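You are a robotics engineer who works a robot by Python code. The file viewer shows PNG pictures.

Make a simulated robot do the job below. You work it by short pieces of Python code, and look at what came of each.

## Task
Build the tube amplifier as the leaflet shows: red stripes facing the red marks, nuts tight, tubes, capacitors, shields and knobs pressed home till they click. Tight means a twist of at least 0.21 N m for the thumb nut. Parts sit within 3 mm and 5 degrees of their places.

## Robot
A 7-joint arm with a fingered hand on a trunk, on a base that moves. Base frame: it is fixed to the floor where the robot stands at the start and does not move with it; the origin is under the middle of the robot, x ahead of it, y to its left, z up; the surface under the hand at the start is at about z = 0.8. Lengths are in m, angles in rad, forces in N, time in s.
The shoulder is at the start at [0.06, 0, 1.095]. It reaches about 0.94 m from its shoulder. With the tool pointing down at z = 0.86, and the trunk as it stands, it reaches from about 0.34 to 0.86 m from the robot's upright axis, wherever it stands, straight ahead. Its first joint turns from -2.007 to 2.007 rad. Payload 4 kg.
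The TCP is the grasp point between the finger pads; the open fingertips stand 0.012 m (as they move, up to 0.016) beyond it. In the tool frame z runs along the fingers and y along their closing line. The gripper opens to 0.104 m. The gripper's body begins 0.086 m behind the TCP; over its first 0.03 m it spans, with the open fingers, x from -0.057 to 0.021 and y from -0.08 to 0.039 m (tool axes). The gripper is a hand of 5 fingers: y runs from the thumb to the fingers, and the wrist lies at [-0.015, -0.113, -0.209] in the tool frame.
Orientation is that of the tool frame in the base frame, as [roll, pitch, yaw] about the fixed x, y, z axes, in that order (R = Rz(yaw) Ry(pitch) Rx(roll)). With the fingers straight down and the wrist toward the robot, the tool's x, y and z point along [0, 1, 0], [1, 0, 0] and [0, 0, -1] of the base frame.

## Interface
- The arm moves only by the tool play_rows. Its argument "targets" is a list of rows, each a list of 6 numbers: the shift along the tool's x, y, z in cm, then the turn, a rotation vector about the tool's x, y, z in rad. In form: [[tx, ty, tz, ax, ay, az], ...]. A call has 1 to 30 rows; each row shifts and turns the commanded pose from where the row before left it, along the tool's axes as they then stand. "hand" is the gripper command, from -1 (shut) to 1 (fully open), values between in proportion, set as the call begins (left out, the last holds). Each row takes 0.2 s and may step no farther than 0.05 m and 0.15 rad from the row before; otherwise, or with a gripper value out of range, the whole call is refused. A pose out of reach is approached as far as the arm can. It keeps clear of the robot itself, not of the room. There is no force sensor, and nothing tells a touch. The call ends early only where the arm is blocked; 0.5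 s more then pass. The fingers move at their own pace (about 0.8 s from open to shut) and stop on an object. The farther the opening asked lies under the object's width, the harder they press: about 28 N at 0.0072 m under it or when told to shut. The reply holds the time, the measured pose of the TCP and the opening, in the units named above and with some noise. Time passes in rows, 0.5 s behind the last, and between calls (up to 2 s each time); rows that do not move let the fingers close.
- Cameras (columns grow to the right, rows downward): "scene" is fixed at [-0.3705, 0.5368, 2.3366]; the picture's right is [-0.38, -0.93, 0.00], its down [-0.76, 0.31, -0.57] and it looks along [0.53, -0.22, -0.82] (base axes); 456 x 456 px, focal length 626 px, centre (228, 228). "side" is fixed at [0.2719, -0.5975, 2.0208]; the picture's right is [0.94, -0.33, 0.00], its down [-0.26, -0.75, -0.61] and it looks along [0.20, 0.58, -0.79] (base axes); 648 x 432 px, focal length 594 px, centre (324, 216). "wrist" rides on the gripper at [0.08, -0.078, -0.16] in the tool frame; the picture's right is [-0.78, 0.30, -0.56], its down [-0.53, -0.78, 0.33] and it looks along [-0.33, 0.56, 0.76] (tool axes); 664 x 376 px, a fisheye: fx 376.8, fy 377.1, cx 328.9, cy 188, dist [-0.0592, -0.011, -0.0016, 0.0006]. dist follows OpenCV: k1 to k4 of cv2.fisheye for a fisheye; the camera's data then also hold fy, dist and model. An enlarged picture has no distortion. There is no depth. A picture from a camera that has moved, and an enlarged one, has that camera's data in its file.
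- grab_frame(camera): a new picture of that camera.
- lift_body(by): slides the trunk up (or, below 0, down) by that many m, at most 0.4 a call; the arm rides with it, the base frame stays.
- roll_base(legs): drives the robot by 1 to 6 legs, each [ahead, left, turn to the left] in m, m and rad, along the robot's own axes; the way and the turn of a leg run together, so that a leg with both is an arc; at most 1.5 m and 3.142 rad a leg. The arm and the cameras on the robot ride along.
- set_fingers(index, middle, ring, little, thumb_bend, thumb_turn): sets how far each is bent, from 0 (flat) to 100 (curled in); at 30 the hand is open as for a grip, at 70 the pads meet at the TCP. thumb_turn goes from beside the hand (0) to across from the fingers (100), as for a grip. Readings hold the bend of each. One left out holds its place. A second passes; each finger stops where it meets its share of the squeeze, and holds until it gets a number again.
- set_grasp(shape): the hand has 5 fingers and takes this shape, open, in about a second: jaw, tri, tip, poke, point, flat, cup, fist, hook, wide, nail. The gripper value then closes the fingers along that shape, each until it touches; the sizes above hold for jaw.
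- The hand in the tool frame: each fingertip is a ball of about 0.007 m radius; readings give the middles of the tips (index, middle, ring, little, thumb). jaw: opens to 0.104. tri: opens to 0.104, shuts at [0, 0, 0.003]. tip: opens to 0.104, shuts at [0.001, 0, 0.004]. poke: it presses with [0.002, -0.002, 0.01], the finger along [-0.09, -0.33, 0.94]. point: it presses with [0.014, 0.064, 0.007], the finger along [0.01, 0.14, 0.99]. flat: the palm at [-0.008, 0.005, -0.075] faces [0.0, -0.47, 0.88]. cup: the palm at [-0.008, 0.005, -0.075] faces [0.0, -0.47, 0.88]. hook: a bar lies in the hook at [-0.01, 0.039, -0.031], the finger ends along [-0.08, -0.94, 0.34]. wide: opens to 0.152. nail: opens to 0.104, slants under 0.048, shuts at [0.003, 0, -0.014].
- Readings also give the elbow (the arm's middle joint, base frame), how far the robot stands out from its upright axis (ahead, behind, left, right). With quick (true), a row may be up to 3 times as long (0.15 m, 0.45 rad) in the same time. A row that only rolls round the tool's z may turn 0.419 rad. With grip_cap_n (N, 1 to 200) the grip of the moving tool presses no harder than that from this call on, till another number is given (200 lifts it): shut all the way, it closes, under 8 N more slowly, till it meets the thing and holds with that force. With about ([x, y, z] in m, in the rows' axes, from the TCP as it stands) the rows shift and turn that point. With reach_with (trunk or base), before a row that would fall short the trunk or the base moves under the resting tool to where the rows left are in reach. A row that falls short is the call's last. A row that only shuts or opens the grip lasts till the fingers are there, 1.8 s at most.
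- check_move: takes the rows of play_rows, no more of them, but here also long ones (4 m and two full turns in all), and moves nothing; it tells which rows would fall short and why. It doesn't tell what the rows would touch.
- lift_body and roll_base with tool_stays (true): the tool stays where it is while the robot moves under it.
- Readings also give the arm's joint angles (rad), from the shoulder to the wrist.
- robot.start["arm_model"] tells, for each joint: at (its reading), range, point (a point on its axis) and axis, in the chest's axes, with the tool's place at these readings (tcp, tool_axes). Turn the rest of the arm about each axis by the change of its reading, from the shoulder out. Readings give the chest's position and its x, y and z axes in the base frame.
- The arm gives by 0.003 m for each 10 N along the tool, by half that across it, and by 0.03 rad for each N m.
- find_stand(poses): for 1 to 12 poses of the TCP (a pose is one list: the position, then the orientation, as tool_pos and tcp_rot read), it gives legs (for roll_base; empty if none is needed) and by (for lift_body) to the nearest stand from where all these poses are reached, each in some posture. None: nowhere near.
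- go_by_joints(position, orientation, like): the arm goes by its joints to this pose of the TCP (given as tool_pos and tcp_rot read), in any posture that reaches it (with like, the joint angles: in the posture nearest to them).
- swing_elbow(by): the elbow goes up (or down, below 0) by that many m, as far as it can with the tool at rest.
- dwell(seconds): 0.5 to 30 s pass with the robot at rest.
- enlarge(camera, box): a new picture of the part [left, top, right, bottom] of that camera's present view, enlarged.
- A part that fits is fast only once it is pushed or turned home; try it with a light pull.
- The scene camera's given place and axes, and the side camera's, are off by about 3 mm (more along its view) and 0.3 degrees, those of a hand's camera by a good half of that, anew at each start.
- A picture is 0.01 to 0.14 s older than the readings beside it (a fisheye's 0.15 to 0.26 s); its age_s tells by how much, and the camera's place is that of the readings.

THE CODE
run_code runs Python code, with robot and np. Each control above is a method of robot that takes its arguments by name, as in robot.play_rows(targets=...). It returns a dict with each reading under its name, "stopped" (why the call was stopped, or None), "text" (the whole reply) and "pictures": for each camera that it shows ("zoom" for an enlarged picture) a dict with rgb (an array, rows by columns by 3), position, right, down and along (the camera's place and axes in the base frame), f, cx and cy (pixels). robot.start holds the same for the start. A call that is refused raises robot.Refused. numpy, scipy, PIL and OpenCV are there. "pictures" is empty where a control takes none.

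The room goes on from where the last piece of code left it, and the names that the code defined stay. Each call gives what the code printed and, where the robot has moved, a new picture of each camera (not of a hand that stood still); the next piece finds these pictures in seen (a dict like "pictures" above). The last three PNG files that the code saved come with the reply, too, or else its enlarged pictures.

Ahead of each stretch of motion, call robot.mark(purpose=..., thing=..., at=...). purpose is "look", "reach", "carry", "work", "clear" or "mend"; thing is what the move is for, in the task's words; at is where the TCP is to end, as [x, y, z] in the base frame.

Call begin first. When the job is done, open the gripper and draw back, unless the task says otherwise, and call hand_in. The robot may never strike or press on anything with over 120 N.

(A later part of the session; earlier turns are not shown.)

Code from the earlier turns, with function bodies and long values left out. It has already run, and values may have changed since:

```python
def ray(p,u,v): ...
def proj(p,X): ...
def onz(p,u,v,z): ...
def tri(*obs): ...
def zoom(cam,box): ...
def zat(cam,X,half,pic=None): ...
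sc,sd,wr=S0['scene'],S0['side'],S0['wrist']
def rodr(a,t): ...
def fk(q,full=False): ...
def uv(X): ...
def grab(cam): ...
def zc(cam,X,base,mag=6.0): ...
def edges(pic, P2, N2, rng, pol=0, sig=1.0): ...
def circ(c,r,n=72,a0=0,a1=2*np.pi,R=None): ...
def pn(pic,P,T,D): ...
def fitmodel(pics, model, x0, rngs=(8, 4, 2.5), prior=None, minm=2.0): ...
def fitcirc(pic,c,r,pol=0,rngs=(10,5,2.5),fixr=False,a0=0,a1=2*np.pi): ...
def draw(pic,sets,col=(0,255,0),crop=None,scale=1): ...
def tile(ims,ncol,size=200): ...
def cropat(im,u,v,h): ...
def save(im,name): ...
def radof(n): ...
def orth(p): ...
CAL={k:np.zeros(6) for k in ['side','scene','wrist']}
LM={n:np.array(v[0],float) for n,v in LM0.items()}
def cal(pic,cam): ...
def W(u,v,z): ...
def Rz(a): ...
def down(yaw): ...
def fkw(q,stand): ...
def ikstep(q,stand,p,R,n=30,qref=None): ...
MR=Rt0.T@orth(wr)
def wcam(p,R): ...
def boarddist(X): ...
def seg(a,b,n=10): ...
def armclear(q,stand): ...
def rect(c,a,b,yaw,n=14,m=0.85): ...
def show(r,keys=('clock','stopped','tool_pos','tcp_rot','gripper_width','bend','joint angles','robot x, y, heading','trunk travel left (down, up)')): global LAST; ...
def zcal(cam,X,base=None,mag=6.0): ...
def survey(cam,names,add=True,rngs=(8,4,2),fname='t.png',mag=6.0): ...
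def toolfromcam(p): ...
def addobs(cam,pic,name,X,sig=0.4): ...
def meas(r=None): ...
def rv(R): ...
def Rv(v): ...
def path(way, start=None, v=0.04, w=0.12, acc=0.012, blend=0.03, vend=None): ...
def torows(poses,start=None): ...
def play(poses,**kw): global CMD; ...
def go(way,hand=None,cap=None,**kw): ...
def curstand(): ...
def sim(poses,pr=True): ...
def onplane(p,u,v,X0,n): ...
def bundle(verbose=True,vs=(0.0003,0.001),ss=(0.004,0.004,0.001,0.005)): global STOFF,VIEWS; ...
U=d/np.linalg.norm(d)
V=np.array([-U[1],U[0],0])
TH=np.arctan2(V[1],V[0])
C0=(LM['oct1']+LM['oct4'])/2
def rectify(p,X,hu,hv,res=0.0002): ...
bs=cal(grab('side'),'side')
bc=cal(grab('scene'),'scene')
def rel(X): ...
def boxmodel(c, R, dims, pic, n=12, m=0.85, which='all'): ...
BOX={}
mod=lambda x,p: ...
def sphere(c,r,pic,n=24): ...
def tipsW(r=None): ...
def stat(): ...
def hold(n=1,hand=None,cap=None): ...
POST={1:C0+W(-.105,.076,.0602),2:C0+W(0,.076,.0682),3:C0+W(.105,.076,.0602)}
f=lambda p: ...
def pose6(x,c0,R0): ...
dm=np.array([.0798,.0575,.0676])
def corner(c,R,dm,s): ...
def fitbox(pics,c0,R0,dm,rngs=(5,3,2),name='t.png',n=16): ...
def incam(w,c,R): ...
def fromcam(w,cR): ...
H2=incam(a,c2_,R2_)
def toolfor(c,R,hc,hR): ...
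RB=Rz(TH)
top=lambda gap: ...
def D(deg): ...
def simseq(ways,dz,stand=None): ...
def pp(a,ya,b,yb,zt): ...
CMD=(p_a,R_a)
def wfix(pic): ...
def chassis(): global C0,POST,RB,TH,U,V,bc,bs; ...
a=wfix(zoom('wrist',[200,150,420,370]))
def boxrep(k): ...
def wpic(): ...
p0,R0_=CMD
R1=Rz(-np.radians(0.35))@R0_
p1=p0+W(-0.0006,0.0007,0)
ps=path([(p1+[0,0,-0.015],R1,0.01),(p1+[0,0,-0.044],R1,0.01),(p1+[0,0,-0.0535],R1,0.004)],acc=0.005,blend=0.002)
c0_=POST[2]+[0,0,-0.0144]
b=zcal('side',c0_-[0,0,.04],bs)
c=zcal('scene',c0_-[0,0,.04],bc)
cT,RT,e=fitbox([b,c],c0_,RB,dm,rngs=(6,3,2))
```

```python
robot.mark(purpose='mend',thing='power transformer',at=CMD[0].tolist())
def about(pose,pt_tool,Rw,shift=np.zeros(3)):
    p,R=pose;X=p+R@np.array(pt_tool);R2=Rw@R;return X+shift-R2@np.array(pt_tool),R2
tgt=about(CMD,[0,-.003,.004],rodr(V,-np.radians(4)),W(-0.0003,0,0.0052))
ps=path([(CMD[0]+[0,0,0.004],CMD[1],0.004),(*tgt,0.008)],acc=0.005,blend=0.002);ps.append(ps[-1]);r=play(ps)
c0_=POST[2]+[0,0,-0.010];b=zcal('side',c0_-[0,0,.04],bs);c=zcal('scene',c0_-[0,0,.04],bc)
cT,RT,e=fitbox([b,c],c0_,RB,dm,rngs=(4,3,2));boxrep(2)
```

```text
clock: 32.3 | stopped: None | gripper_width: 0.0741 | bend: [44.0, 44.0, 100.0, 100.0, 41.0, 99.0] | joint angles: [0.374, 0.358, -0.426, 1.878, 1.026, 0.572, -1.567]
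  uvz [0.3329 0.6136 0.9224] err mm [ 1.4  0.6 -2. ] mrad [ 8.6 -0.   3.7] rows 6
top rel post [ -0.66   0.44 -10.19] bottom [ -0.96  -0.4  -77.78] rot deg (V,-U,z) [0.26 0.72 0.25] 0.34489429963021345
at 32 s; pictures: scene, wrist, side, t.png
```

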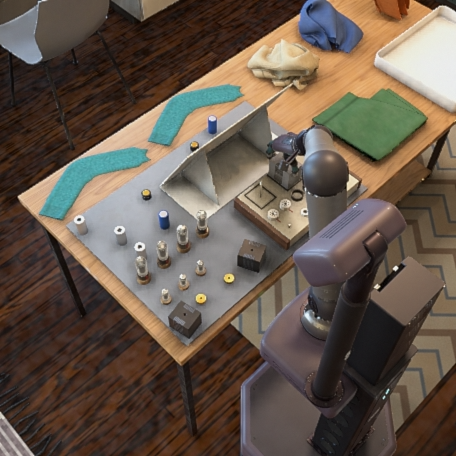

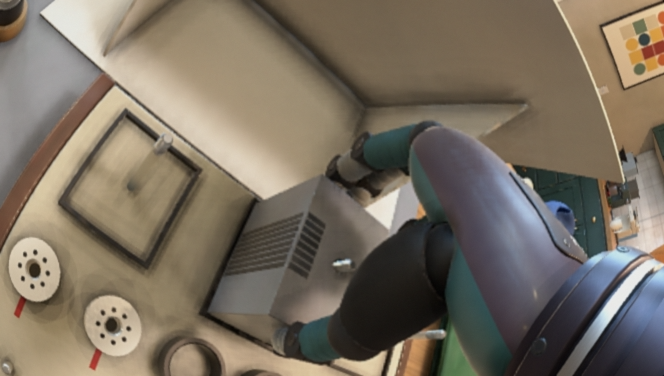

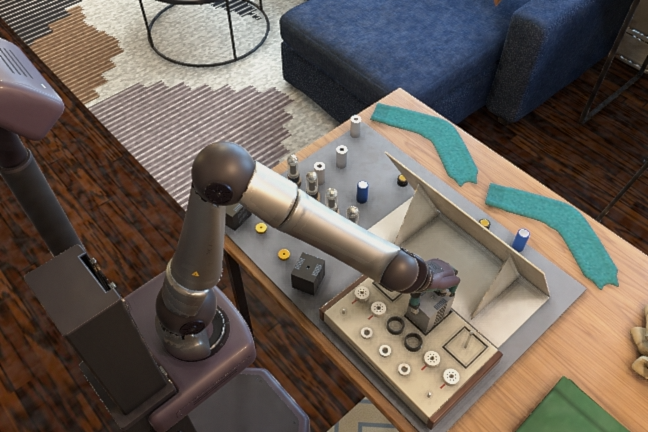

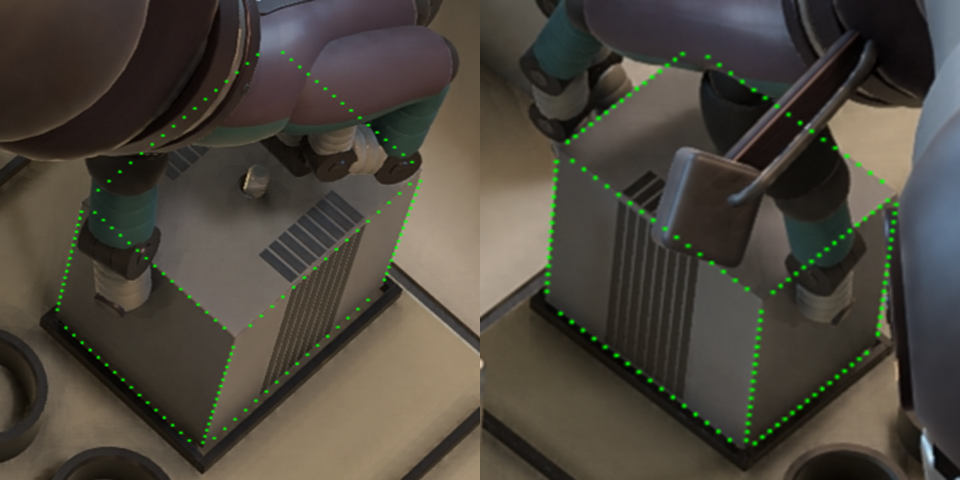

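```python
p0,R1=CMD
ps=[(p0+W(0.0006,0,0.001),R1),(p0+W(0.0012,0,0.001),R1),(p0+W(0.0012,0,0.0),R1),(p0+W(0.0013,0,-0.0015),R1),(p0+W(0.0014,0,-0.003),R1),(p0+W(0.0014,0,-0.0045),R1)];ps.append(ps[-1]);r=play(ps)
c0_=POST[2]+[0,0,-0.013];b=zcal('side',c0_-[0,0,.04],bs);c=zcal('scene',c0_-[0,0,.04],bc)
cT,RT,e=fitbox([b,c],c0_,RB,dm,rngs=(5,3,2));boxrep(2)
```

```text
clock: 33.8 | stopped: None | gripper_width: 0.0737 | bend: [44.0, 44.0, 100.0, 100.0, 41.0, 98.0] | joint angles: [0.379, 0.365, -0.422, 1.871, 1.028, 0.572, -1.571]
  uvz [0.3348 0.6133 0.9223] err mm [ 1.4 -0.   2.4] mrad [ 3.2 -0.   3.4] rows 7
top rel post [  1.07   0.51 -10.62] bottom [ -1.1    0.11 -78.18] rot deg (V,-U,z) [ 1.83  0.36 -0.89] 0.2462078204282459
at 34 s; pictures: scene, wrist, side, t.png
```

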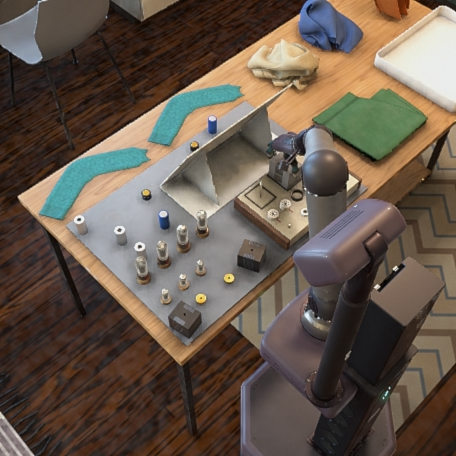

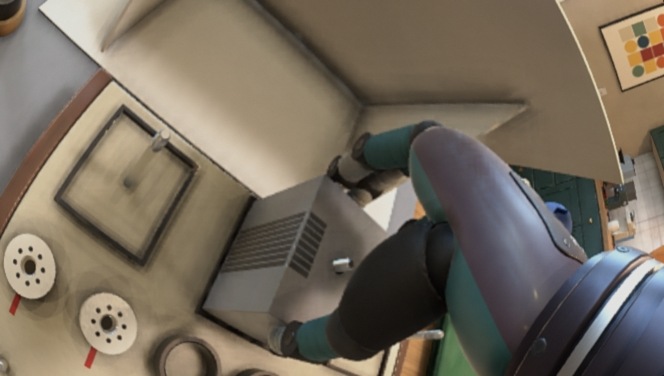

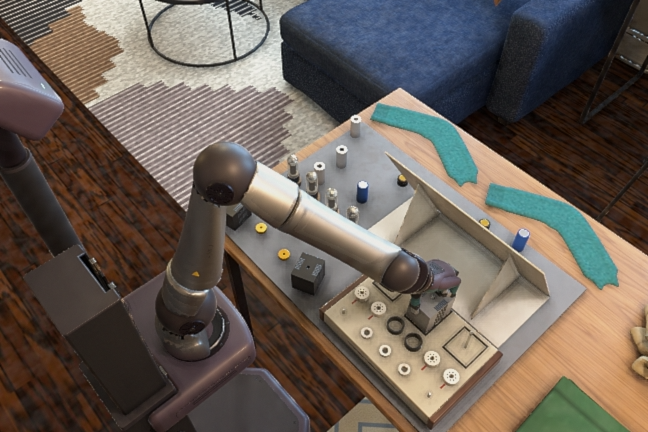

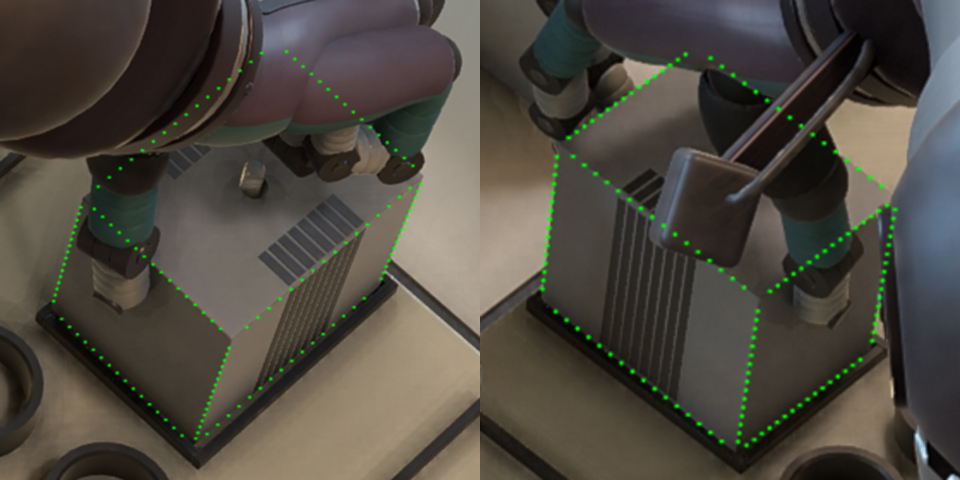

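```python
tgt=about(CMD,[0,-.003,.004],rodr(V,-np.radians(2.5)),W(0.0,0,0.008))
ps=path([(CMD[0]+[0,0,0.006],CMD[1],0.004),(*tgt,0.008)],acc=0.005,blend=0.002);ps.append(ps[-1]);r=play(ps)
c0_=POST[2]+[0,0,-0.007];b=zcal('side',c0_-[0,0,.04],bs);c=zcal('scene',c0_-[0,0,.04],bc)
cT,RT,e=fitbox([b,c],c0_,RB,dm,rngs=(5,3,2));boxrep(2)
a=cal(zoom('wrist',[180,170,370,360]),'wrist');save(a['rgb'],'a.png')
```

```text
clock: 35.2 | stopped: None | gripper_width: 0.0729 | bend: [44.0, 44.0, 100.0, 100.0, 42.0, 98.0] | joint angles: [0.356, 0.34, -0.422, 1.892, 1.011, 0.522, -1.574]
  uvz [0.3342 0.6137 0.9279] err mm [1.5 0.5 0. ] mrad [ 2.6 -2.3  6.9] rows 6
top rel post [-0.43  0.68 -7.42] bottom [ -1.24   0.11 -75.01] rot deg (V,-U,z) [ 0.68  0.48 -0.42] 0.20965815305469404
at 35 s; pictures: scene, wrist, side, t.png, a.png
```

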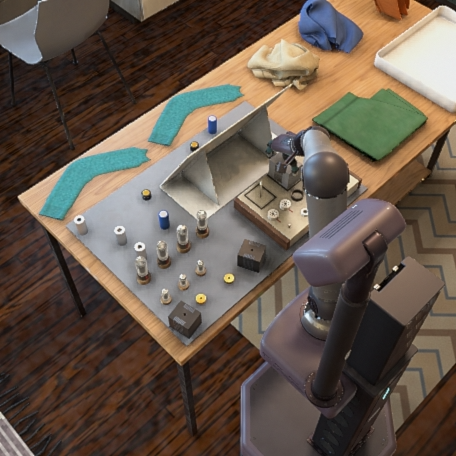

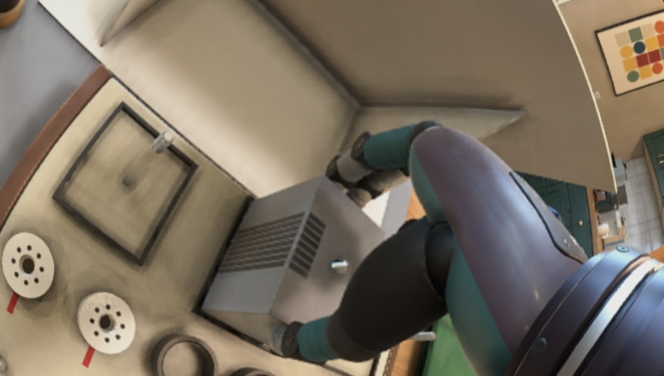

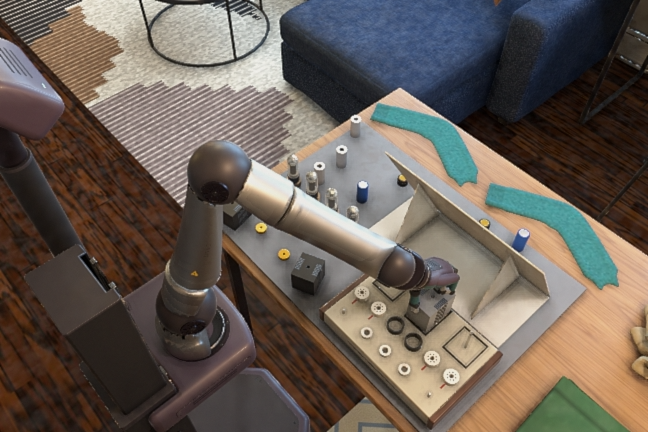

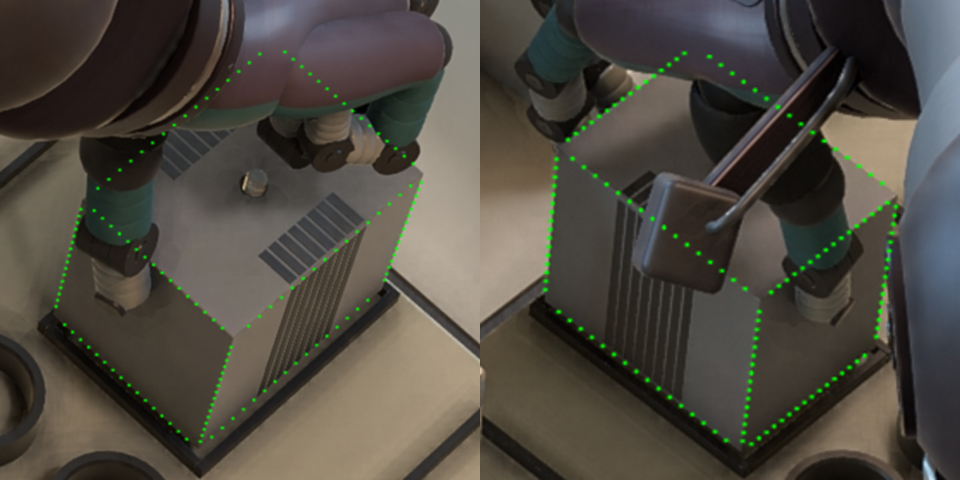

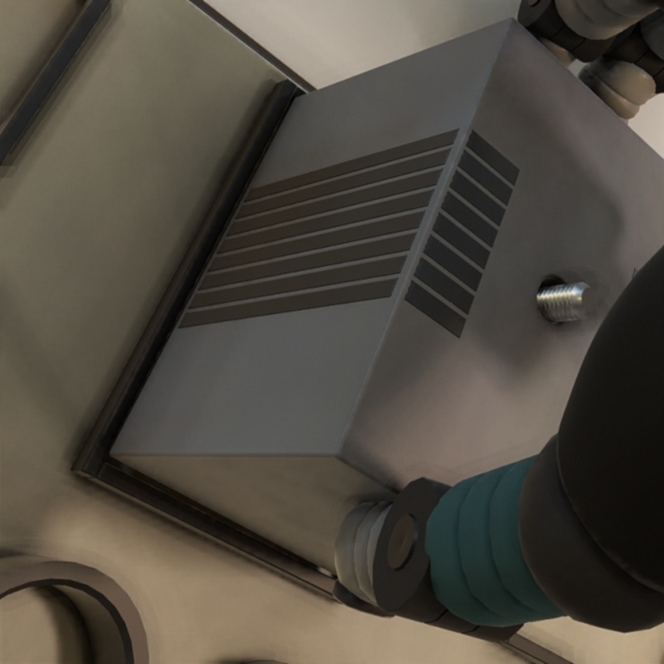

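```python
p0=CMD[0];R1=Rz(np.radians(0.3))@CMD[1]
ps=[(p0+W(u_,-0.0002,z_),R1) for u_,z_ in [(.0008,-.0012),(.0014,-.0026),(.0018,-.0031),(.003,-.0032),(.0042,-.0033),(.005,-.0035),(.005,-.004),(.005,-.005),(.004,-.0065),(.002,-.008),(.001,-.0082),(.001,-.0082)]]
r=play(ps)
c0_=POST[2]+[0,0,-0.013];b=zcal('side',c0_-[0,0,.04],bs);c=zcal('scene',c0_-[0,0,.04],bc)
cT,RT,e=fitbox([b,c],c0_,RB,dm,rngs=(5,3,2));boxrep(2)
a=cal(zoom('wrist',[180,170,370,360]),'wrist');save(a['rgb'],'a.png')
```

```text
clock: 37.7 | stopped: None | gripper_width: 0.0734 | bend: [44.0, 44.0, 100.0, 100.0, 41.0, 98.0] | joint angles: [0.379, 0.353, -0.403, 1.899, 1.047, 0.51, -1.618]
  uvz [0.3347 0.6124 0.9201] err mm [0.3 0.6 0.4] mrad [ 4.1 -5.9  0.4] rows 12
top rel post [  1.11  -0.35 -12.3 ] bottom [  0.32   0.57 -79.89] rot deg (V,-U,z) [ 0.67 -0.78  0.12] 0.27559872359268034
at 38 s; pictures: scene, wrist, side, t.png, a.png
```

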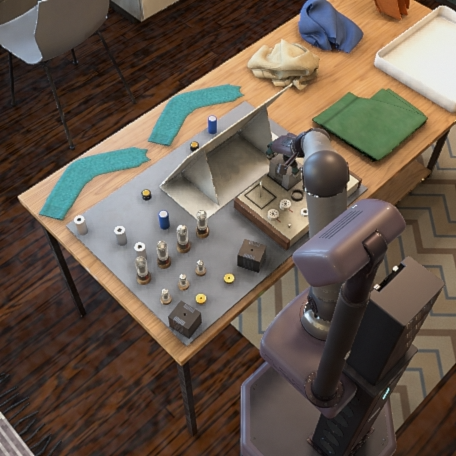

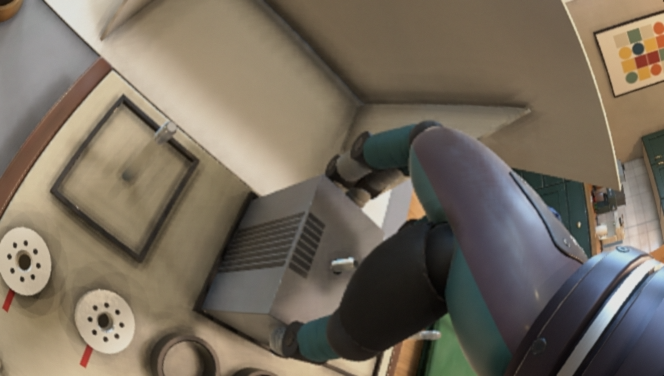

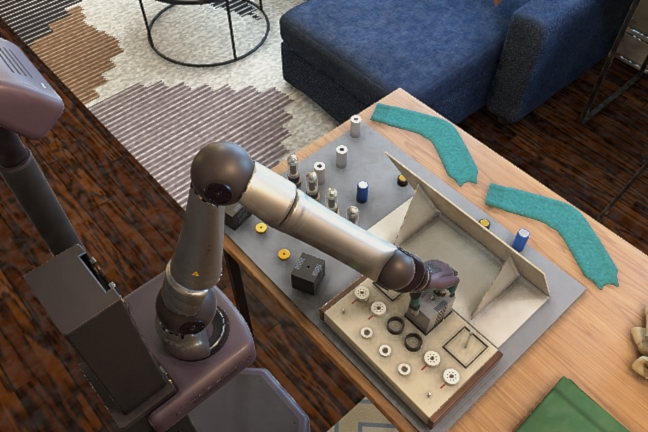

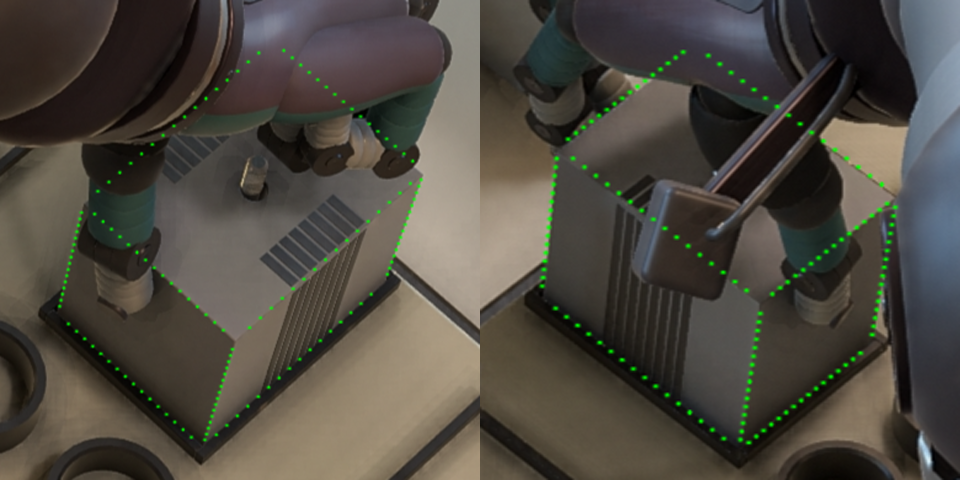

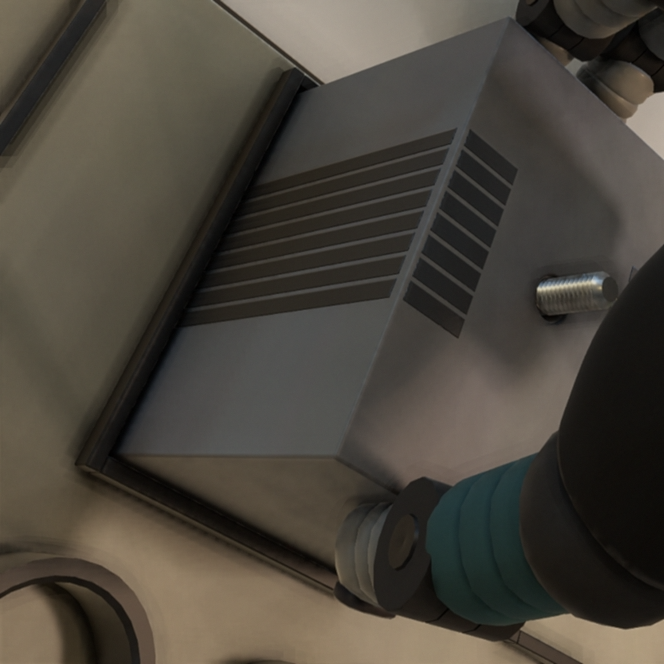

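```python
def seqT(first):
    s=[('toT2',first+[(W(.078,.491,.93),D(24.7)),(W(.078,.491,.858),D(24.7))])]
    s.append(('T2',[(W(.078,.491,.95),D(24.7)),(W(.38,.52,.99),D(5)),(W(.445,.611,1.0),D(0)),(W(.445,.611,.908),D(0))]))
    s.append(('toT1',[(W(.445,.611,.98),D(0)),(W(.2,.52,.98),D(5)),(W(-.19,.474,.93),D(12)),(W(-.19,.474,.858),D(12))]))
    s.append(('T1',[(W(-.19,.474,.96),D(12)),(W(.12,.52,.99),D(5)),(W(.235,.611,1.0),D(0)),(W(.235,.611,.908),D(0))]))
    for nu,po in [((-.0125,.49),.445),((-.1125,.498),.34),((0,.70),.235)]:
        s.append(('tonut',[(s[-1][1][-1][0]+[0,0,.05],None),(W(*nu,.95),D(-20)),(W(*nu,.82),D(-20))]))
        s.append(('nut',[(W(*nu,.96),D(-20)),(W(po,.611,.97),D(60)),(W(po,.611,.93),D(60))]))
        s.append(('turn',[(W(po,.611,.93),D(-5)),(W(po,.611,.93),D(-70)),(W(po,.611,.93),D(-5)),(W(po,.611,.93),D(60)),(W(po,.611,.93),D(-5)),(W(po,.611,.93),D(-70))]))
    return s
s0=curstand();print(s0,uv([s0[0],s0[1],0]))
for su,sv in [(0.073,0.14),(0.13,0.06),(0.13,0.0)]:
    c_=W(su,sv,0);print(su,sv);simseq(seqT([(W(.335,.612,.99),D(0))]),s0[3],(c_[0],c_[1],TH))
```

```text
(0.1579, -0.015, 0.387, -0.09299999999999997) [0.0731 0.1408 0.    ]
0.073 0.14
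  toT2     err 0.0 clr 0.043 min|J6| 0.44 maxdq 0.20 margin 0.12 [-0.05  0.01 -0.38  2.52  1.32  0.45 -1.94]
  T2       err 0.1 clr 0.043 min|J6| 0.44 maxdq 0.20 margin 0.06 [ 0.48  0.65 -0.63  1.54  1.16  0.97 -1.61]
  toT1     err 25.0 clr 0.043 min|J6| 0.18 maxdq 0.29 margin 0.00 [ 1.22 -0.31  2.04  2.3  -0.43  0.18  1.13]
  T1       err 21.5 clr 0.043 min|J6| 0.20 maxdq 0.48 margin 0.00 [-0.    0.27 -0.61  2.04  1.08  0.54 -1.41]
  tonut    err 0.1 clr 0.044 min|J6| 0.37 maxdq 0.43 margin 0.04 [ 0.    0.21  0.58  2.53 -1.61  0.6   2.36]
  nut      err 259.1 clr 0.040 min|J6| 0.44 maxdq 0.40 margin 0.00 [-1.95 -0.31 -2.57  1.25  0.26  1.37 -1.9 ]
  turn     err 257.4 clr 0.020 min|J6| 0.40 maxdq 0.32 margin 0.00 [-1.95 -0.31 -2.48  1.7  -1.08  0.75  1.32]
  tonut    err 107.8 clr 0.080 min|J6| 0.54 maxdq 0.20 margin 0.00 [-1.95  1.68 -1.72  2.31  1.53  1.11  0.03]
  nut      err 10.5 clr 0.030 min|J6| 1.14 maxdq 0.29 margin 0.00 [ 0.21  0.85 -1.    1.37  1.19  1.73 -2.31]
  turn     err 0.1 clr 0.028 min|J6| 0.77 maxdq 0.18 margin 0.28 [-0.58  1.11 -1.65  1.86  1.16  0.87 -0.09]
  tonut    err 0.1 clr 0.001 min|J6| 0.64 maxdq 0.09 margin 0.72 [-1.18  1.17 -1.36  1.92  1.54  0.64 -0.48]
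  nut      err 0.1 clr 0.002 min|J6| 0.65 maxdq 0.21 margin 0.39 [-0.11  0.7  -1.07  1.65  1.18  1.59 -2.26]
  turn     err 0.1 clr 0.028 min|J6| 0.72 maxdq 0.18 margin 0.43 [-0.89  1.19 -1.76  1.96  1.06  0.95  0.14]
0.13 0.06
  toT2     err 0.1 clr 0.043 min|J6| 0.31 maxdq 0.21 margin 0.33 [-0.17  0.19 -0.21  2.31  1.42  0.31 -1.78]
  T2       err 0.1 clr 0.043 min|J6| 0.32 maxdq 0.22 margin 0.27 [ 0.33  0.67 -0.58  1.49  1.12  0.85 -1.41]
  toT1     err 0.1 clr 0.043 min|J6| 0.38 maxdq 0.22 margin 0.24 [-0.89  0.4  -0.05  1.99 -1.06  0.4   1.57]
  T1       err 0.0 clr 0.043 min|J6| 0.41 maxdq 0.18 margin 0.23 [ 0.    0.37 -0.37  1.88  0.86  0.41 -1.02]
  tonut    err 0.1 clr 0.044 min|J6| 0.21 maxdq 0.40 margin 0.36 [-1.31  0.52 -0.84  2.23 -0.74  0.21  1.66]
  nut      err 282.4 clr 0.069 min|J6| 0.23 maxdq 0.44 margin 0.00 [-1.95 -0.31 -2.48  1.21  0.16  1.27 -1.66]
  turn     err 279.9 clr 0.066 min|J6| 0.46 maxdq 0.31 margin 0.00 [-1.95 -0.31 -2.22  1.62 -1.29  1.06  1.56]
  tonut    err 799.9 clr 0.111 min|J6| 1.01 maxdq 0.41 margin 0.00 [-1.95 -0.31 -1.75  2.3  -0.65  1.87  3.  ]
  nut      err 792.9 clr 0.062 min|J6| 0.47 maxdq 0.74 margin 0.00 [-1.95 -0.31 -2.36  1.4   0.14  1.12 -1.54]
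  turn     err 214.9 clr 0.054 min|J6| 0.42 maxdq 0.33 margin 0.00 [-1.95 -0.31 -2.04  1.74 -1.34  1.26  1.79]
  tonut    err 727.9 clr 0.127 min|J6| 1.26 maxdq 0.16 margin 0.00 [-1.95 -0.31 -1.77  2.12 -1.37  2.01  2.35]
  nut      err 725.1 clr 0.029 min|J6| 0.62 maxdq 0.34 margin 0.00 [-1.95 -0.31 -2.21  1.57  0.08  0.96 -1.36]
  turn     err 272.8 clr 0.045 min|J6| 0.41 maxdq 0.34 margin 0.00 [-1.95 -0.31 -1.88  1.82 -1.34  1.52  2.03]
0.13 0.0
  toT2     err 0.0 clr 0.043 min|J6| 0.33 maxdq 0.14 margin 0.49 [-0.1   0.32 -0.15  2.12  1.27  0.33 -1.61]
  T2       err 0.0 clr 0.043 min|J6| 0.34 maxdq 0.15 margin 0.44 [ 0.34  0.78 -0.51  1.28  1.05  0.84 -1.24]
  toT1     err 0.0 clr 0.043 min|J6| 0.25 maxdq 0.17 margin 0.43 [-1.23  0.57 -0.62  1.85 -0.06  0.25  0.63]
  T1       err 0.1 clr 0.043 min|J6| 0.26 maxdq 0.16 margin 0.43 [-0.11  0.53 -0.5   1.67  0.91  0.5  -0.96]
  tonut    err 0.1 clr 0.044 min|J6| 0.21 maxdq 0.21 margin 0.46 [-1.28  0.72 -0.99  2.06  0.44  0.21  0.51]
  nut      err 0.1 clr 0.030 min|J6| 0.22 maxdq 0.39 margin 0.27 [ 0.57  1.12 -0.45  0.55  1.03  1.7  -1.82]
  turn     err 0.1 clr 0.028 min|J6| 0.67 maxdq 0.17 margin 0.33 [-0.24  1.07 -1.3   1.29  0.81  0.86  0.35]
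  tonut    err 0.1 clr 0.037 min|J6| 0.54 maxdq 0.11 margin 0.34 [-1.54  1.07 -1.24  1.84  0.88  0.54  0.4 ]
  nut      err 0.1 clr 0.030 min|J6| 0.52 maxdq 0.27 margin 0.33 [ 0.26  0.92 -0.63  1.    1.12  1.56 -1.92]
  turn     err 0.1 clr 0.028 min|J6| 0.65 maxdq 0.18 margin 0.47 [-0.53  1.14 -1.47  1.43  0.87  0.94  0.44]
  tonut    err 0.1 clr 0.001 min|J6| 0.64 maxdq 0.06 margin 0.99 [-0.88  1.2  -1.15  1.33  1.04  0.64  0.09]
  nut      err 0.0 clr 0.002 min|J6| 0.65 maxdq 0.21 margin 0.55 [ 0.    0.79 -0.68  1.25  1.14  1.41 -1.89]
  turn     err 0.1 clr 0.028 min|J6| 0.61 maxdq 0.18 margin 0.61 [-0.77  1.18 -1.55  1.48  0.83  1.03  0.61]
at 38 s; pictures: none, as the robot has not moved
```

```python
Pup=W(0.33,0.60,0.99)
robot.mark(purpose='clear',thing='power transformer',at=Pup.tolist())
r=hold(1,hand=0.8)
r=go([(CMD[0]+[0,0,0.03],CMD[1],0.02),(Pup,D(0))],v=0.03,acc=0.01)
c0_=POST[2]+[0,0,-0.0144];b=zcal('side',c0_-[0,0,.04],bs);c=zcal('scene',c0_-[0,0,.04],bc)
dm2=dm.copy();dm2[2]-=0.004
cT,RT,e=fitbox([b,c],c0_,RB,dm2,rngs=(4,2,2));boxrep(2)
```

```text
clock: 39.2 | stopped: None | gripper_width: 0.0965 | bend: [33.0, 33.0, 96.0, 97.0, 33.0, 97.0] | joint angles: [0.377, 0.356, -0.403, 1.899, 1.044, 0.506, -1.616]
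  uvz [0.3358 0.6116 0.9173] err mm [ 0.  -0.7 -2.4] mrad [ 1.  -0.8 -0.8] rows 1
clock: 41.0 | stopped: None | gripper_width: 0.0965 | bend: [33.0, 33.0, 95.0, 96.0, 33.0, 97.0] | joint angles: [0.38, 0.298, -0.504, 1.744, 0.864, 0.862, -1.326]
  uvz [0.3301 0.6005 0.9885] err mm [ 0.4  0.1 -1.5] mrad [ 3.2 -2.6  4. ] rows 6
top rel post [  0.69   0.06 -14.56] bottom [  0.55  -0.33 -82.16] rot deg (V,-U,z) [0.12 0.33 0.07] 0.22175062261445033
at 41 s; pictures: scene, wrist, side, t.png
```

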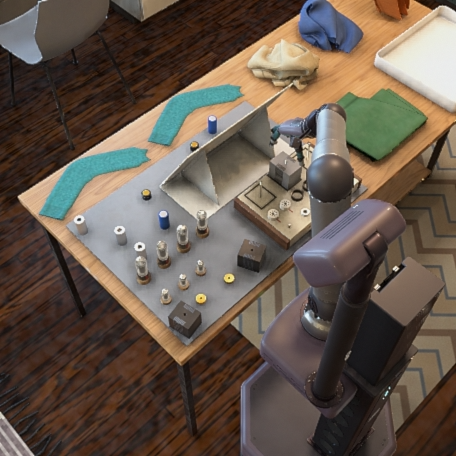

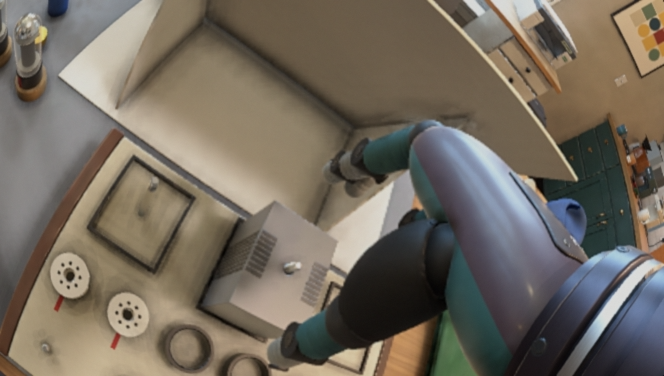

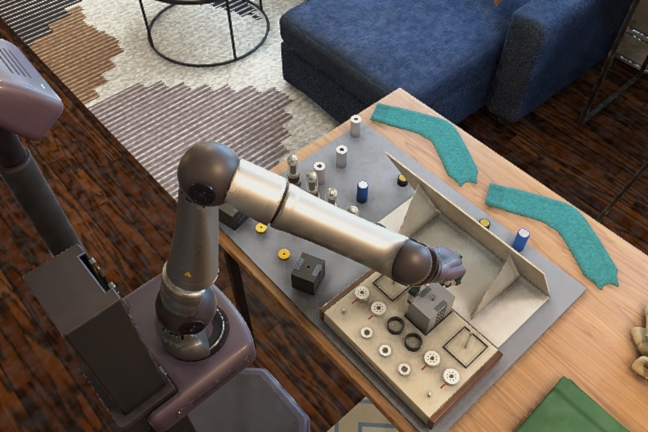

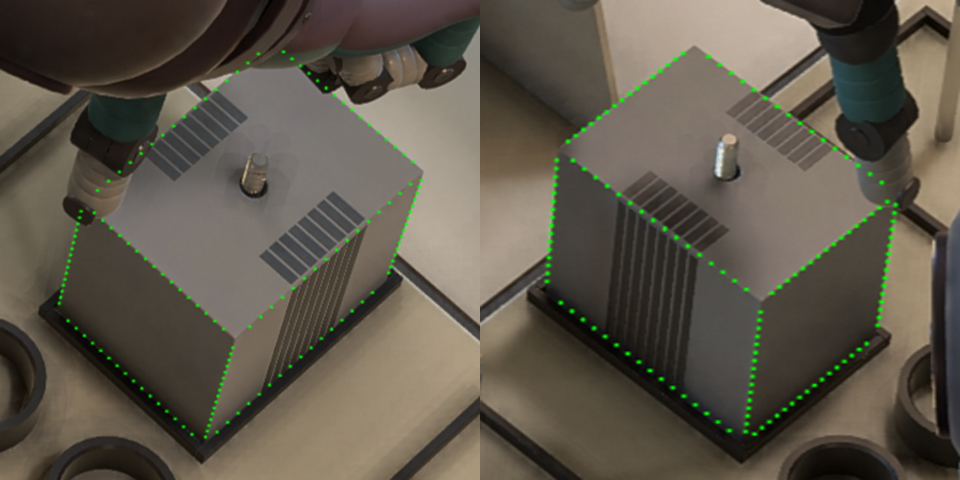

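```python
LM['TPold']=LM['TP'].copy()
robot.mark(purpose='reach',thing='output transformer',at=(LM['T2']+[0,0,-0.008]).tolist())
r=robot.roll_base(legs=[[-0.12,-0.085,0.0]],tool_stays=True);show(r);STAND=2;CMD=(meas()[0],D(0));w=stat();print(uv(CMD[0]),r['fingertips'])
MC=np.array([0.0803,-0.0774,-0.1602]);MR=Rv(np.array([-1.2,-0.3,-2.3])/1000)@MR
def intool(pic):
    # wrist picture with its pose expressed in the tool frame
    R=MR@Rv(CAL['wrist'][3:]);q={k:v for k,v in pic.items() if k!='raw'};q['position']=MC+MR@CAL['wrist'][:3]+DMC;q['right'],q['down'],q['along']=R.T;q['cam']='wrist';return q
DMC=np.zeros(3)
a=intool(zoom('wrist',[290,130,400,240]));b=intool(zoom('wrist',[230,266,340,376]));FT=np.array(r['fingertips'])
save(np.hstack([draw(p,[sphere(t,.007,p,48)[0] for t in FT[[0,1,4]]]) for p in(a,b)]),'a.png')
```

```text
clock: 44.6 | stopped: None | tool_pos: [0.678, -0.0818, 0.9865] | tcp_rot: [3.138, -0.003, 1.959] | gripper_width: 0.0965 | bend: [33.0, 33.0, 95.0, 96.0, 33.0, 97.0] | joint angles: [0.099, 0.428, -0.473, 1.569, 0.759, 0.73, -0.942] | robot x, y, heading: [0.0796, -0.1356, 0.386] | trunk travel left (down, up): [-0.582, 0.408]
  cam in reading [  78.5  -77.9 -161.7] [ 0.3  0.5 -3.5]  cam in cmd [  77.7  -78.8 -161.7] [-3.3  3.5 -7.4]
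[0.33   0.5979 0.9865] [[0.0091, 0.0546, 0.0037], [-0.0077, 0.0541, 0.0043], [-0.0248, -0.0068, -0.0551], [-0.0367, -0.0083, -0.0613], [-0.0002, -0.0551, 0.0029]]
at 45 s; pictures: scene, wrist, side, a.png
```

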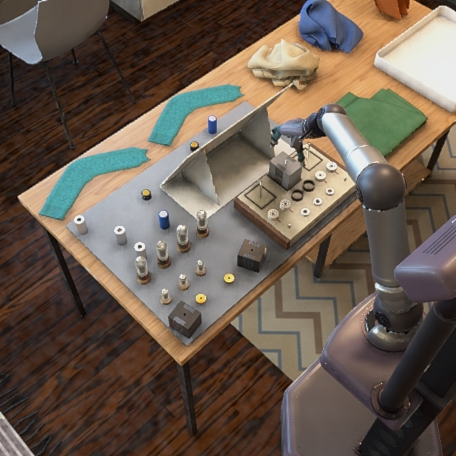

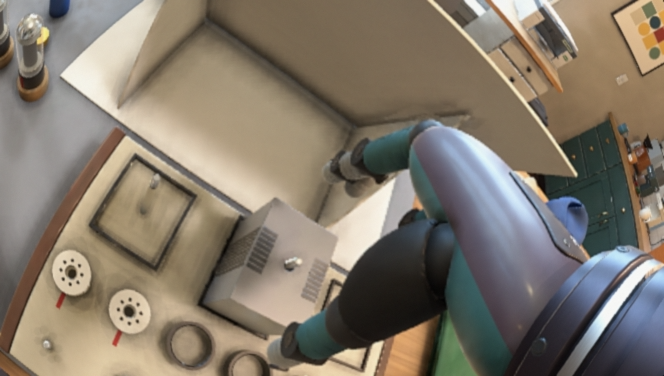

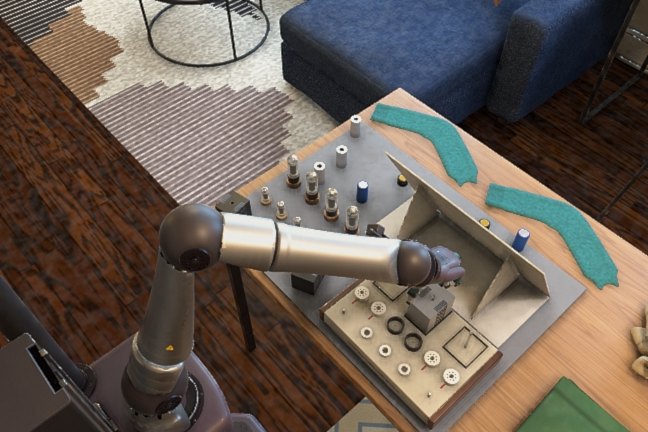

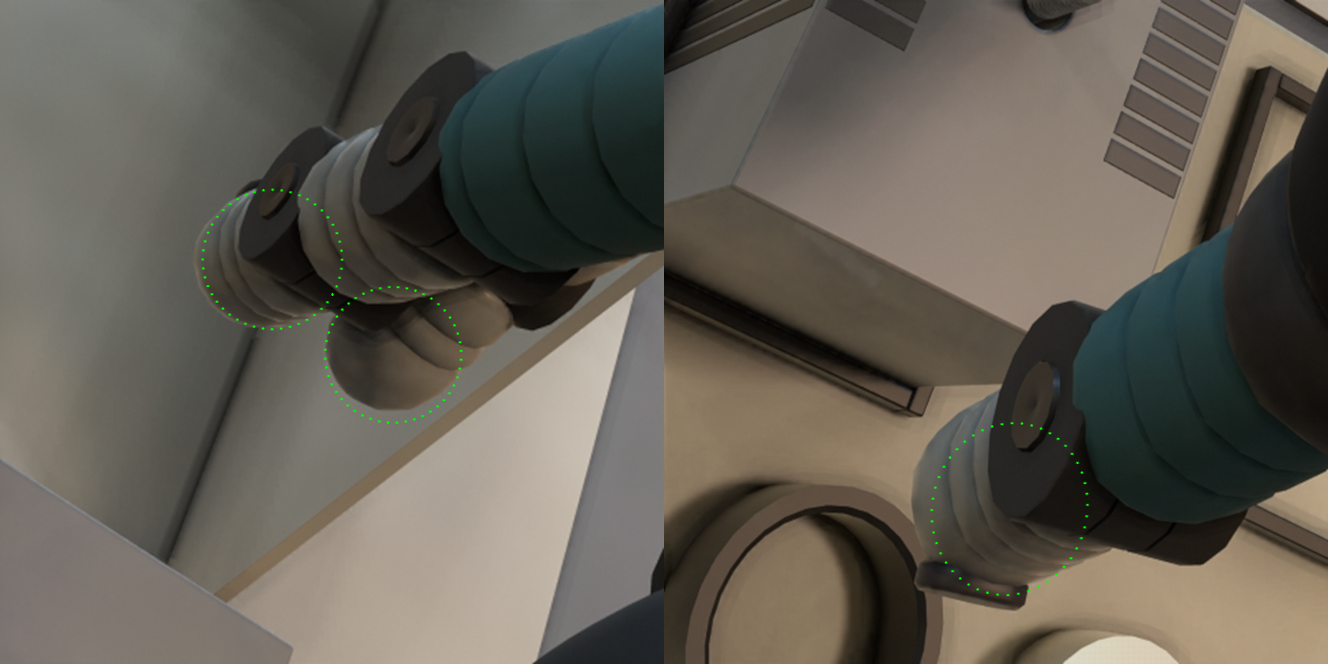

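```python
DMC=np.array([-0.0004,-0.0001,0])
def camR(p): return orth({k:p[k] for k in('right','down','along')})
def truetool(w):
    R=camR(w)@(MR@Rv(CAL['wrist'][3:])).T;return w['position']-R@(MC+MR@CAL['wrist'][:3]+DMC),R
def withpose(pic,pose):
    q=dict(pic);q['position']=pose[0];q['right'],q['down'],q['along']=pose[1].T;q['cam']='wrist';return q
def lmedges(n): r,pol=radof(n);return [(*circ(LM[n],r,48),pol)]
def fitview(items,rngs=(24,10,4,2),name='v.png',sp=0.002,sr=0.003):
    # items: list of (wrist zoom, list of static edge sets); returns true camera pose
    c0=items[0][0]['position'];R0=camR(items[0][0]);E={id(p):e for p,e in items}
    def mod(x,p):
        Q=Rv(x[3:]);return [((P-c0)@Q.T+c0+x[:3],T@Q.T,D_@Q.T,pol) for P,T,D_,pol in E[id(p)]]
    x,e=fitmodel([p for p,_ in items],mod,np.zeros(6),rngs,prior=lambda y:np.concatenate([y[:3]/sp,y[3:]/sr])*0.5,minm=3)
    Q=Rv(x[3:]);pose=(c0-Q.T@x[:3],Q.T@R0)
    save(tile([draw(withpose(p,pose),[m[0] for m in E[id(p)]]) for p,_ in items],min(3,len(items)),440),name)
    print('  view fix mm',((pose[0]-c0)*1000).round(1),'mrad',(rv(Q.T)*1000).round(1),'res',round(e,2));return pose
def sync(pose):
    global CMD,VP
    VP=pose;tp,tR=truetool(withpose({},pose));print('  true tool uvz',uv(tp),'vs cmd mm',((tp-CMD[0])*1000).round(1),'mrad',(rv(tR@CMD[1].T)*1000).round(1));CMD=(tp,tR)
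def settle(ps): return ps+[ps[-1]]
dmT=np.array([.065,.0577,.0597])
Rg=down(BOX['T2'][0]);Pg=LM['T2']+[0,0,-0.008]
ps=settle(path([(W(0.12,0.50,0.965),Rg),(Pg+[0,0,0.032],Rg)],blend=0.06));sim(ps);r=play(ps,hand=0.6);w=stat()
def boxedges(n,p,dm_): return [e[:4] for e in boxmodel(LM[n],Rz(BOX[n][0]),dm_,p,16)]+lmedges(n)
pa=zcal('wrist',LM['T2']-[0,0,.02],w,3);pb=zcal('wrist',LM['nut2'],w,5);pc=zcal('wrist',LM['nut1'],w,5)
save(tile([draw(pa,[m[0] for m in boxedges('T2',pa,dmT)]),draw(pb,[m[0] for m in lmedges('nut2')]),draw(pc,[m[0] for m in lmedges('nut1')])],3,440),'a.png')
```

```text
sim max err 0.1 min board clear 0.066 q end [-0.22  0.18 -0.18  2.17  0.96  0.31 -1.24] limit margin [1.72 0.4  2.09 0.48 1.9  1.31 1.77]
clock: 48.2 | stopped: None | gripper_width: 0.0854 | bend: [38.0, 38.0, 95.0, 96.0, 37.0, 98.0] | joint angles: [-0.14, 0.206, -0.133, 2.14, 0.986, 0.342, -1.283]
  uvz [0.078  0.4915 0.8949] err mm [ 1.2 -0.2  1.6] mrad [ 4.7 -0.3  5.9] rows 12
  cam in reading [  79.5  -76.3 -160.4] [-1.4  2.1  1.4]  cam in cmd [  77.6  -76.6 -162. ] [-5.   5.1 -4.5]
at 48 s; pictures: scene, wrist, side, a.png
```

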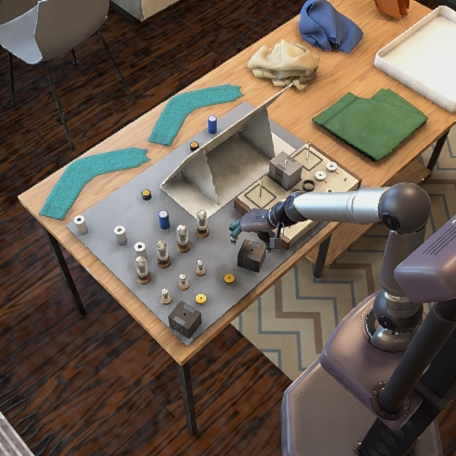

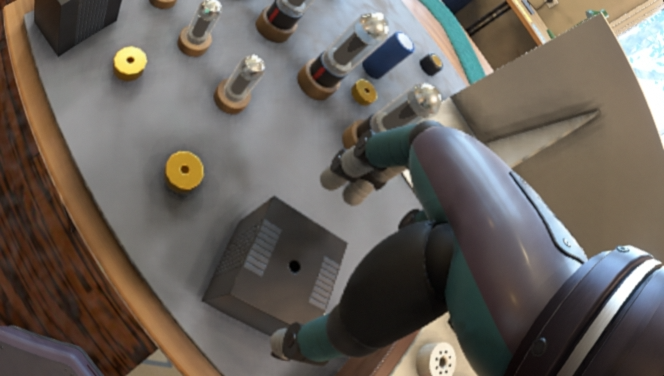

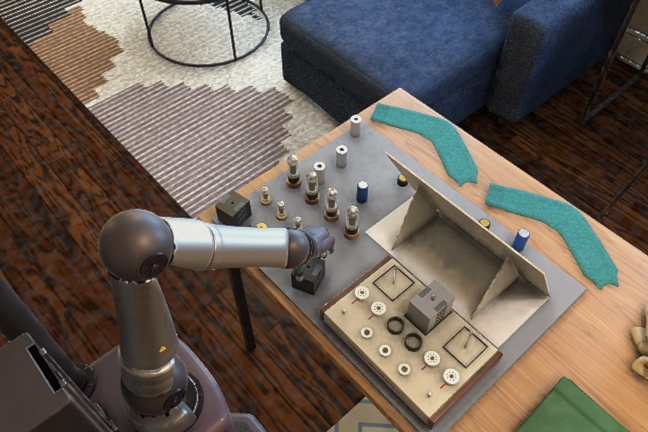

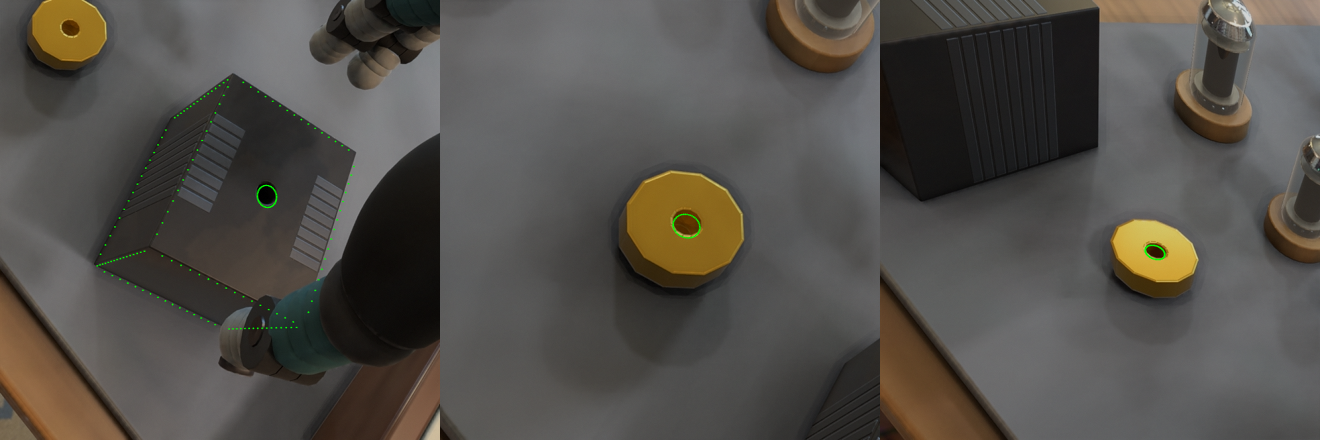

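```python
vp=fitview([(pa,boxedges('T2',pa,dmT))],rngs=(6,3,2));sync(vp)
NZ={'nut2':withpose(pb,vp),'nut1':withpose(pc,vp),'nut3':withpose(zcal('wrist',LM['nut3'],w,6),vp)}
TZ2=[withpose(cal(zoom('wrist',bx),'wrist'),vp) for bx in ([170,0,280,110],[250,0,400,150],[320,40,460,180])]
Pg=LM['T2']+[0,0,-0.009]+Rg@[0.0,0.0,0]
r=go([(Pg,Rg)],v=0.015,acc=0.006)
r=hold(1,hand=-1);print(r['fingertips'])
Ph=POST[3]+[0,0,dmT[2]+0.008-0.009]
robot.mark(purpose='carry',thing='output transformer',at=(POST[3]+[0,0,-0.0235]).tolist())
ps=settle(path([(Pg+[0,0,0.095],Rg),(W(.36,.515,.995),D(6)),(Ph+[0,0,.008],D(0)),(Ph,D(0))],v=0.035,acc=0.007,blend=0.05));sim(ps);print(np.array([uv(p) for p,R in ps]))
```

```text
view fix mm [-0.5 -1.8 -0.9] mrad [ 3.3 -3.4  0.8] res 0.13
  true tool uvz [0.0787 0.4923 0.8946] vs cmd mm [ 2.2 -0.5  1.3] mrad [10.4 -3.   5.3]
clock: 49.5 | stopped: None | gripper_width: 0.0854 | bend: [38.0, 38.0, 95.0, 96.0, 37.0, 98.0] | joint angles: [-0.044, 0.286, -0.021, 2.168, 1.232, 0.267, -1.55]
  uvz [0.076  0.4912 0.8601] err mm [ 0.2  1.6 -0.2] mrad [-4.8  3.1  6.9] rows 5
clock: 51.2 | stopped: None | gripper_width: 0.0597 | bend: [48.0, 48.0, 97.0, 98.0, 46.0, 99.0] | joint angles: [-0.042, 0.288, -0.019, 2.168, 1.236, 0.267, -1.553]
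  uvz [0.0762 0.4913 0.8599] err mm [ 0.3  1.4 -0.4] mrad [-7.6  3.   1.9] rows 1
[[0.0092, 0.036, 0.0041], [-0.0077, 0.0358, 0.0037], [-0.0249, -0.0068, -0.0579], [-0.0361, -0.0082, -0.0649], [0.0003, -0.0388, 0.0033]]
sim max err 0.0 min board clear 0.047 q end [ 0.29  0.59 -0.54  1.33  0.89  0.93 -1.1 ] limit margin [1.67 0.36 2.02 0.46 1.66 1.07 1.51]
[[0.0774 0.4905 0.8657]
 [0.0774 0.4905 0.8775]
 [0.0774 0.4905 0.8958]
 [0.0783 0.4905 0.9197]
 [0.0873 0.4913 0.9428]
 [0.1084 0.4931 0.9579]
 [0.1398 0.4959 0.964 ]
 [0.1728 0.4987 0.9687]
 [0.2058 0.5016 0.9733]
 [0.2389 0.5045 0.978 ]
 [0.2719 0.5073 0.9826]
 [0.3049 0.5102 0.9873]
 [0.3367 0.5156 0.9915]
 [0.365  0.5283 0.9947]
 [0.3896 0.5484 0.9967]
 [0.4103 0.5715 0.9979]
 [0.4267 0.5899 0.9988]
 [0.4388 0.6035 0.9995]
 [0.4449 0.6103 0.9971]
 [0.4449 0.6104 0.9918]
 [0.4449 0.6104 0.9918]]
at 51 s; pictures: scene, wrist, side, v.png
```

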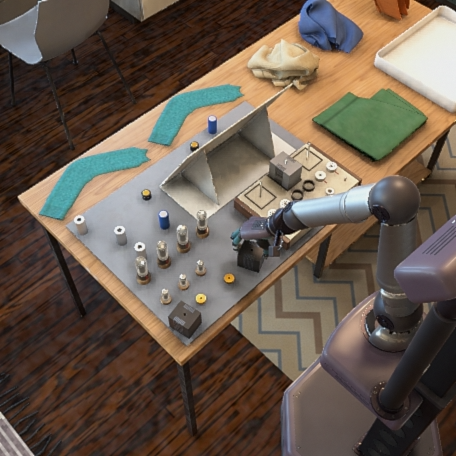

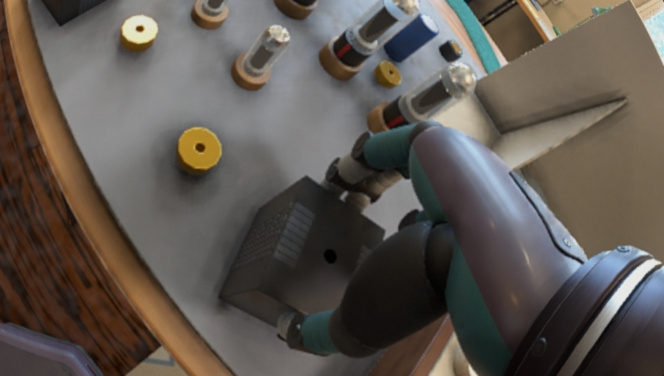

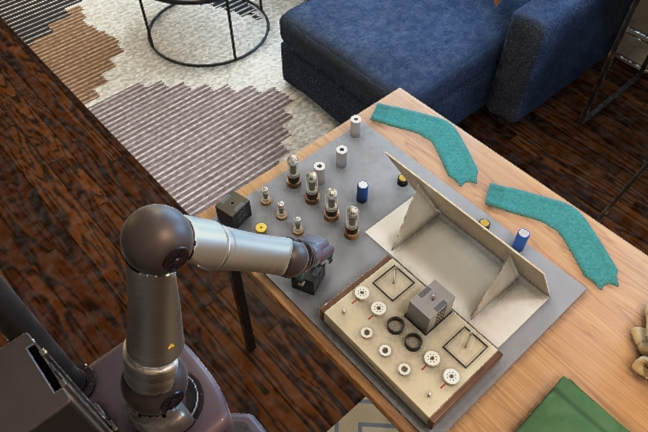

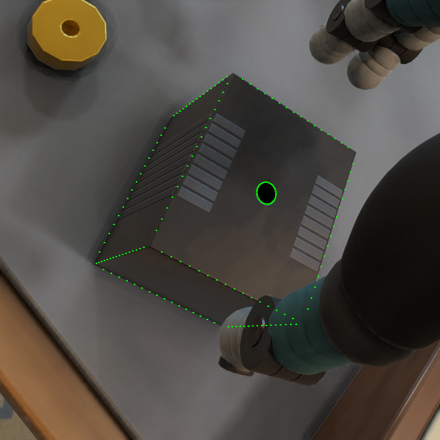

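```python
CMD=(CMD[0],Rv(np.array([-0.005,0.002,0.002]))@CMD[1])
ps=settle(path([(Pg+[0,0,0.095],CMD[1]),(W(.36,.515,.997),D(6)),(Ph+[0,0,.010],D(0)),(Ph+[0,0,.002],D(0))],v=0.035,acc=0.007,blend=0.05))
r=play(ps);w=stat();dm=dmT
c0_=CMD[0]+[0,0,0.008];b=zcal('side',c0_-[0,0,.04],bs);c=zcal('scene',c0_-[0,0,.04],bc);a=wpic()
cT,RT,e=fitbox([b,c],c0_,RB,dm,rngs=(10,5,3,2));boxrep(3)
```

```text
clock: 55.6 | stopped: None | gripper_width: 0.0528 | bend: [48.0, 48.0, 100.0, 100.0, 51.0, 99.0] | joint angles: [0.302, 0.627, -0.545, 1.286, 0.904, 0.944, -1.094]
  uvz [0.4437 0.6102 0.9939] err mm [-0.7  1.1  0.1] mrad [-0.2  0.5 -5. ] rows 21
  cam in reading [  78.4  -77.7 -158.8] [-1.6  0.9 -2. ]  cam in cmd [  80.   -77.4 -158.9] [-1.   0.9  3. ]
top rel post [-0.28 -1.52 67.92] bottom [-0.1  -1.19  8.22] rot deg (V,-U,z) [-0.17 -0.31 -0.64] 0.16578761469665468
at 56 s; pictures: scene, wrist, side, t.png
```

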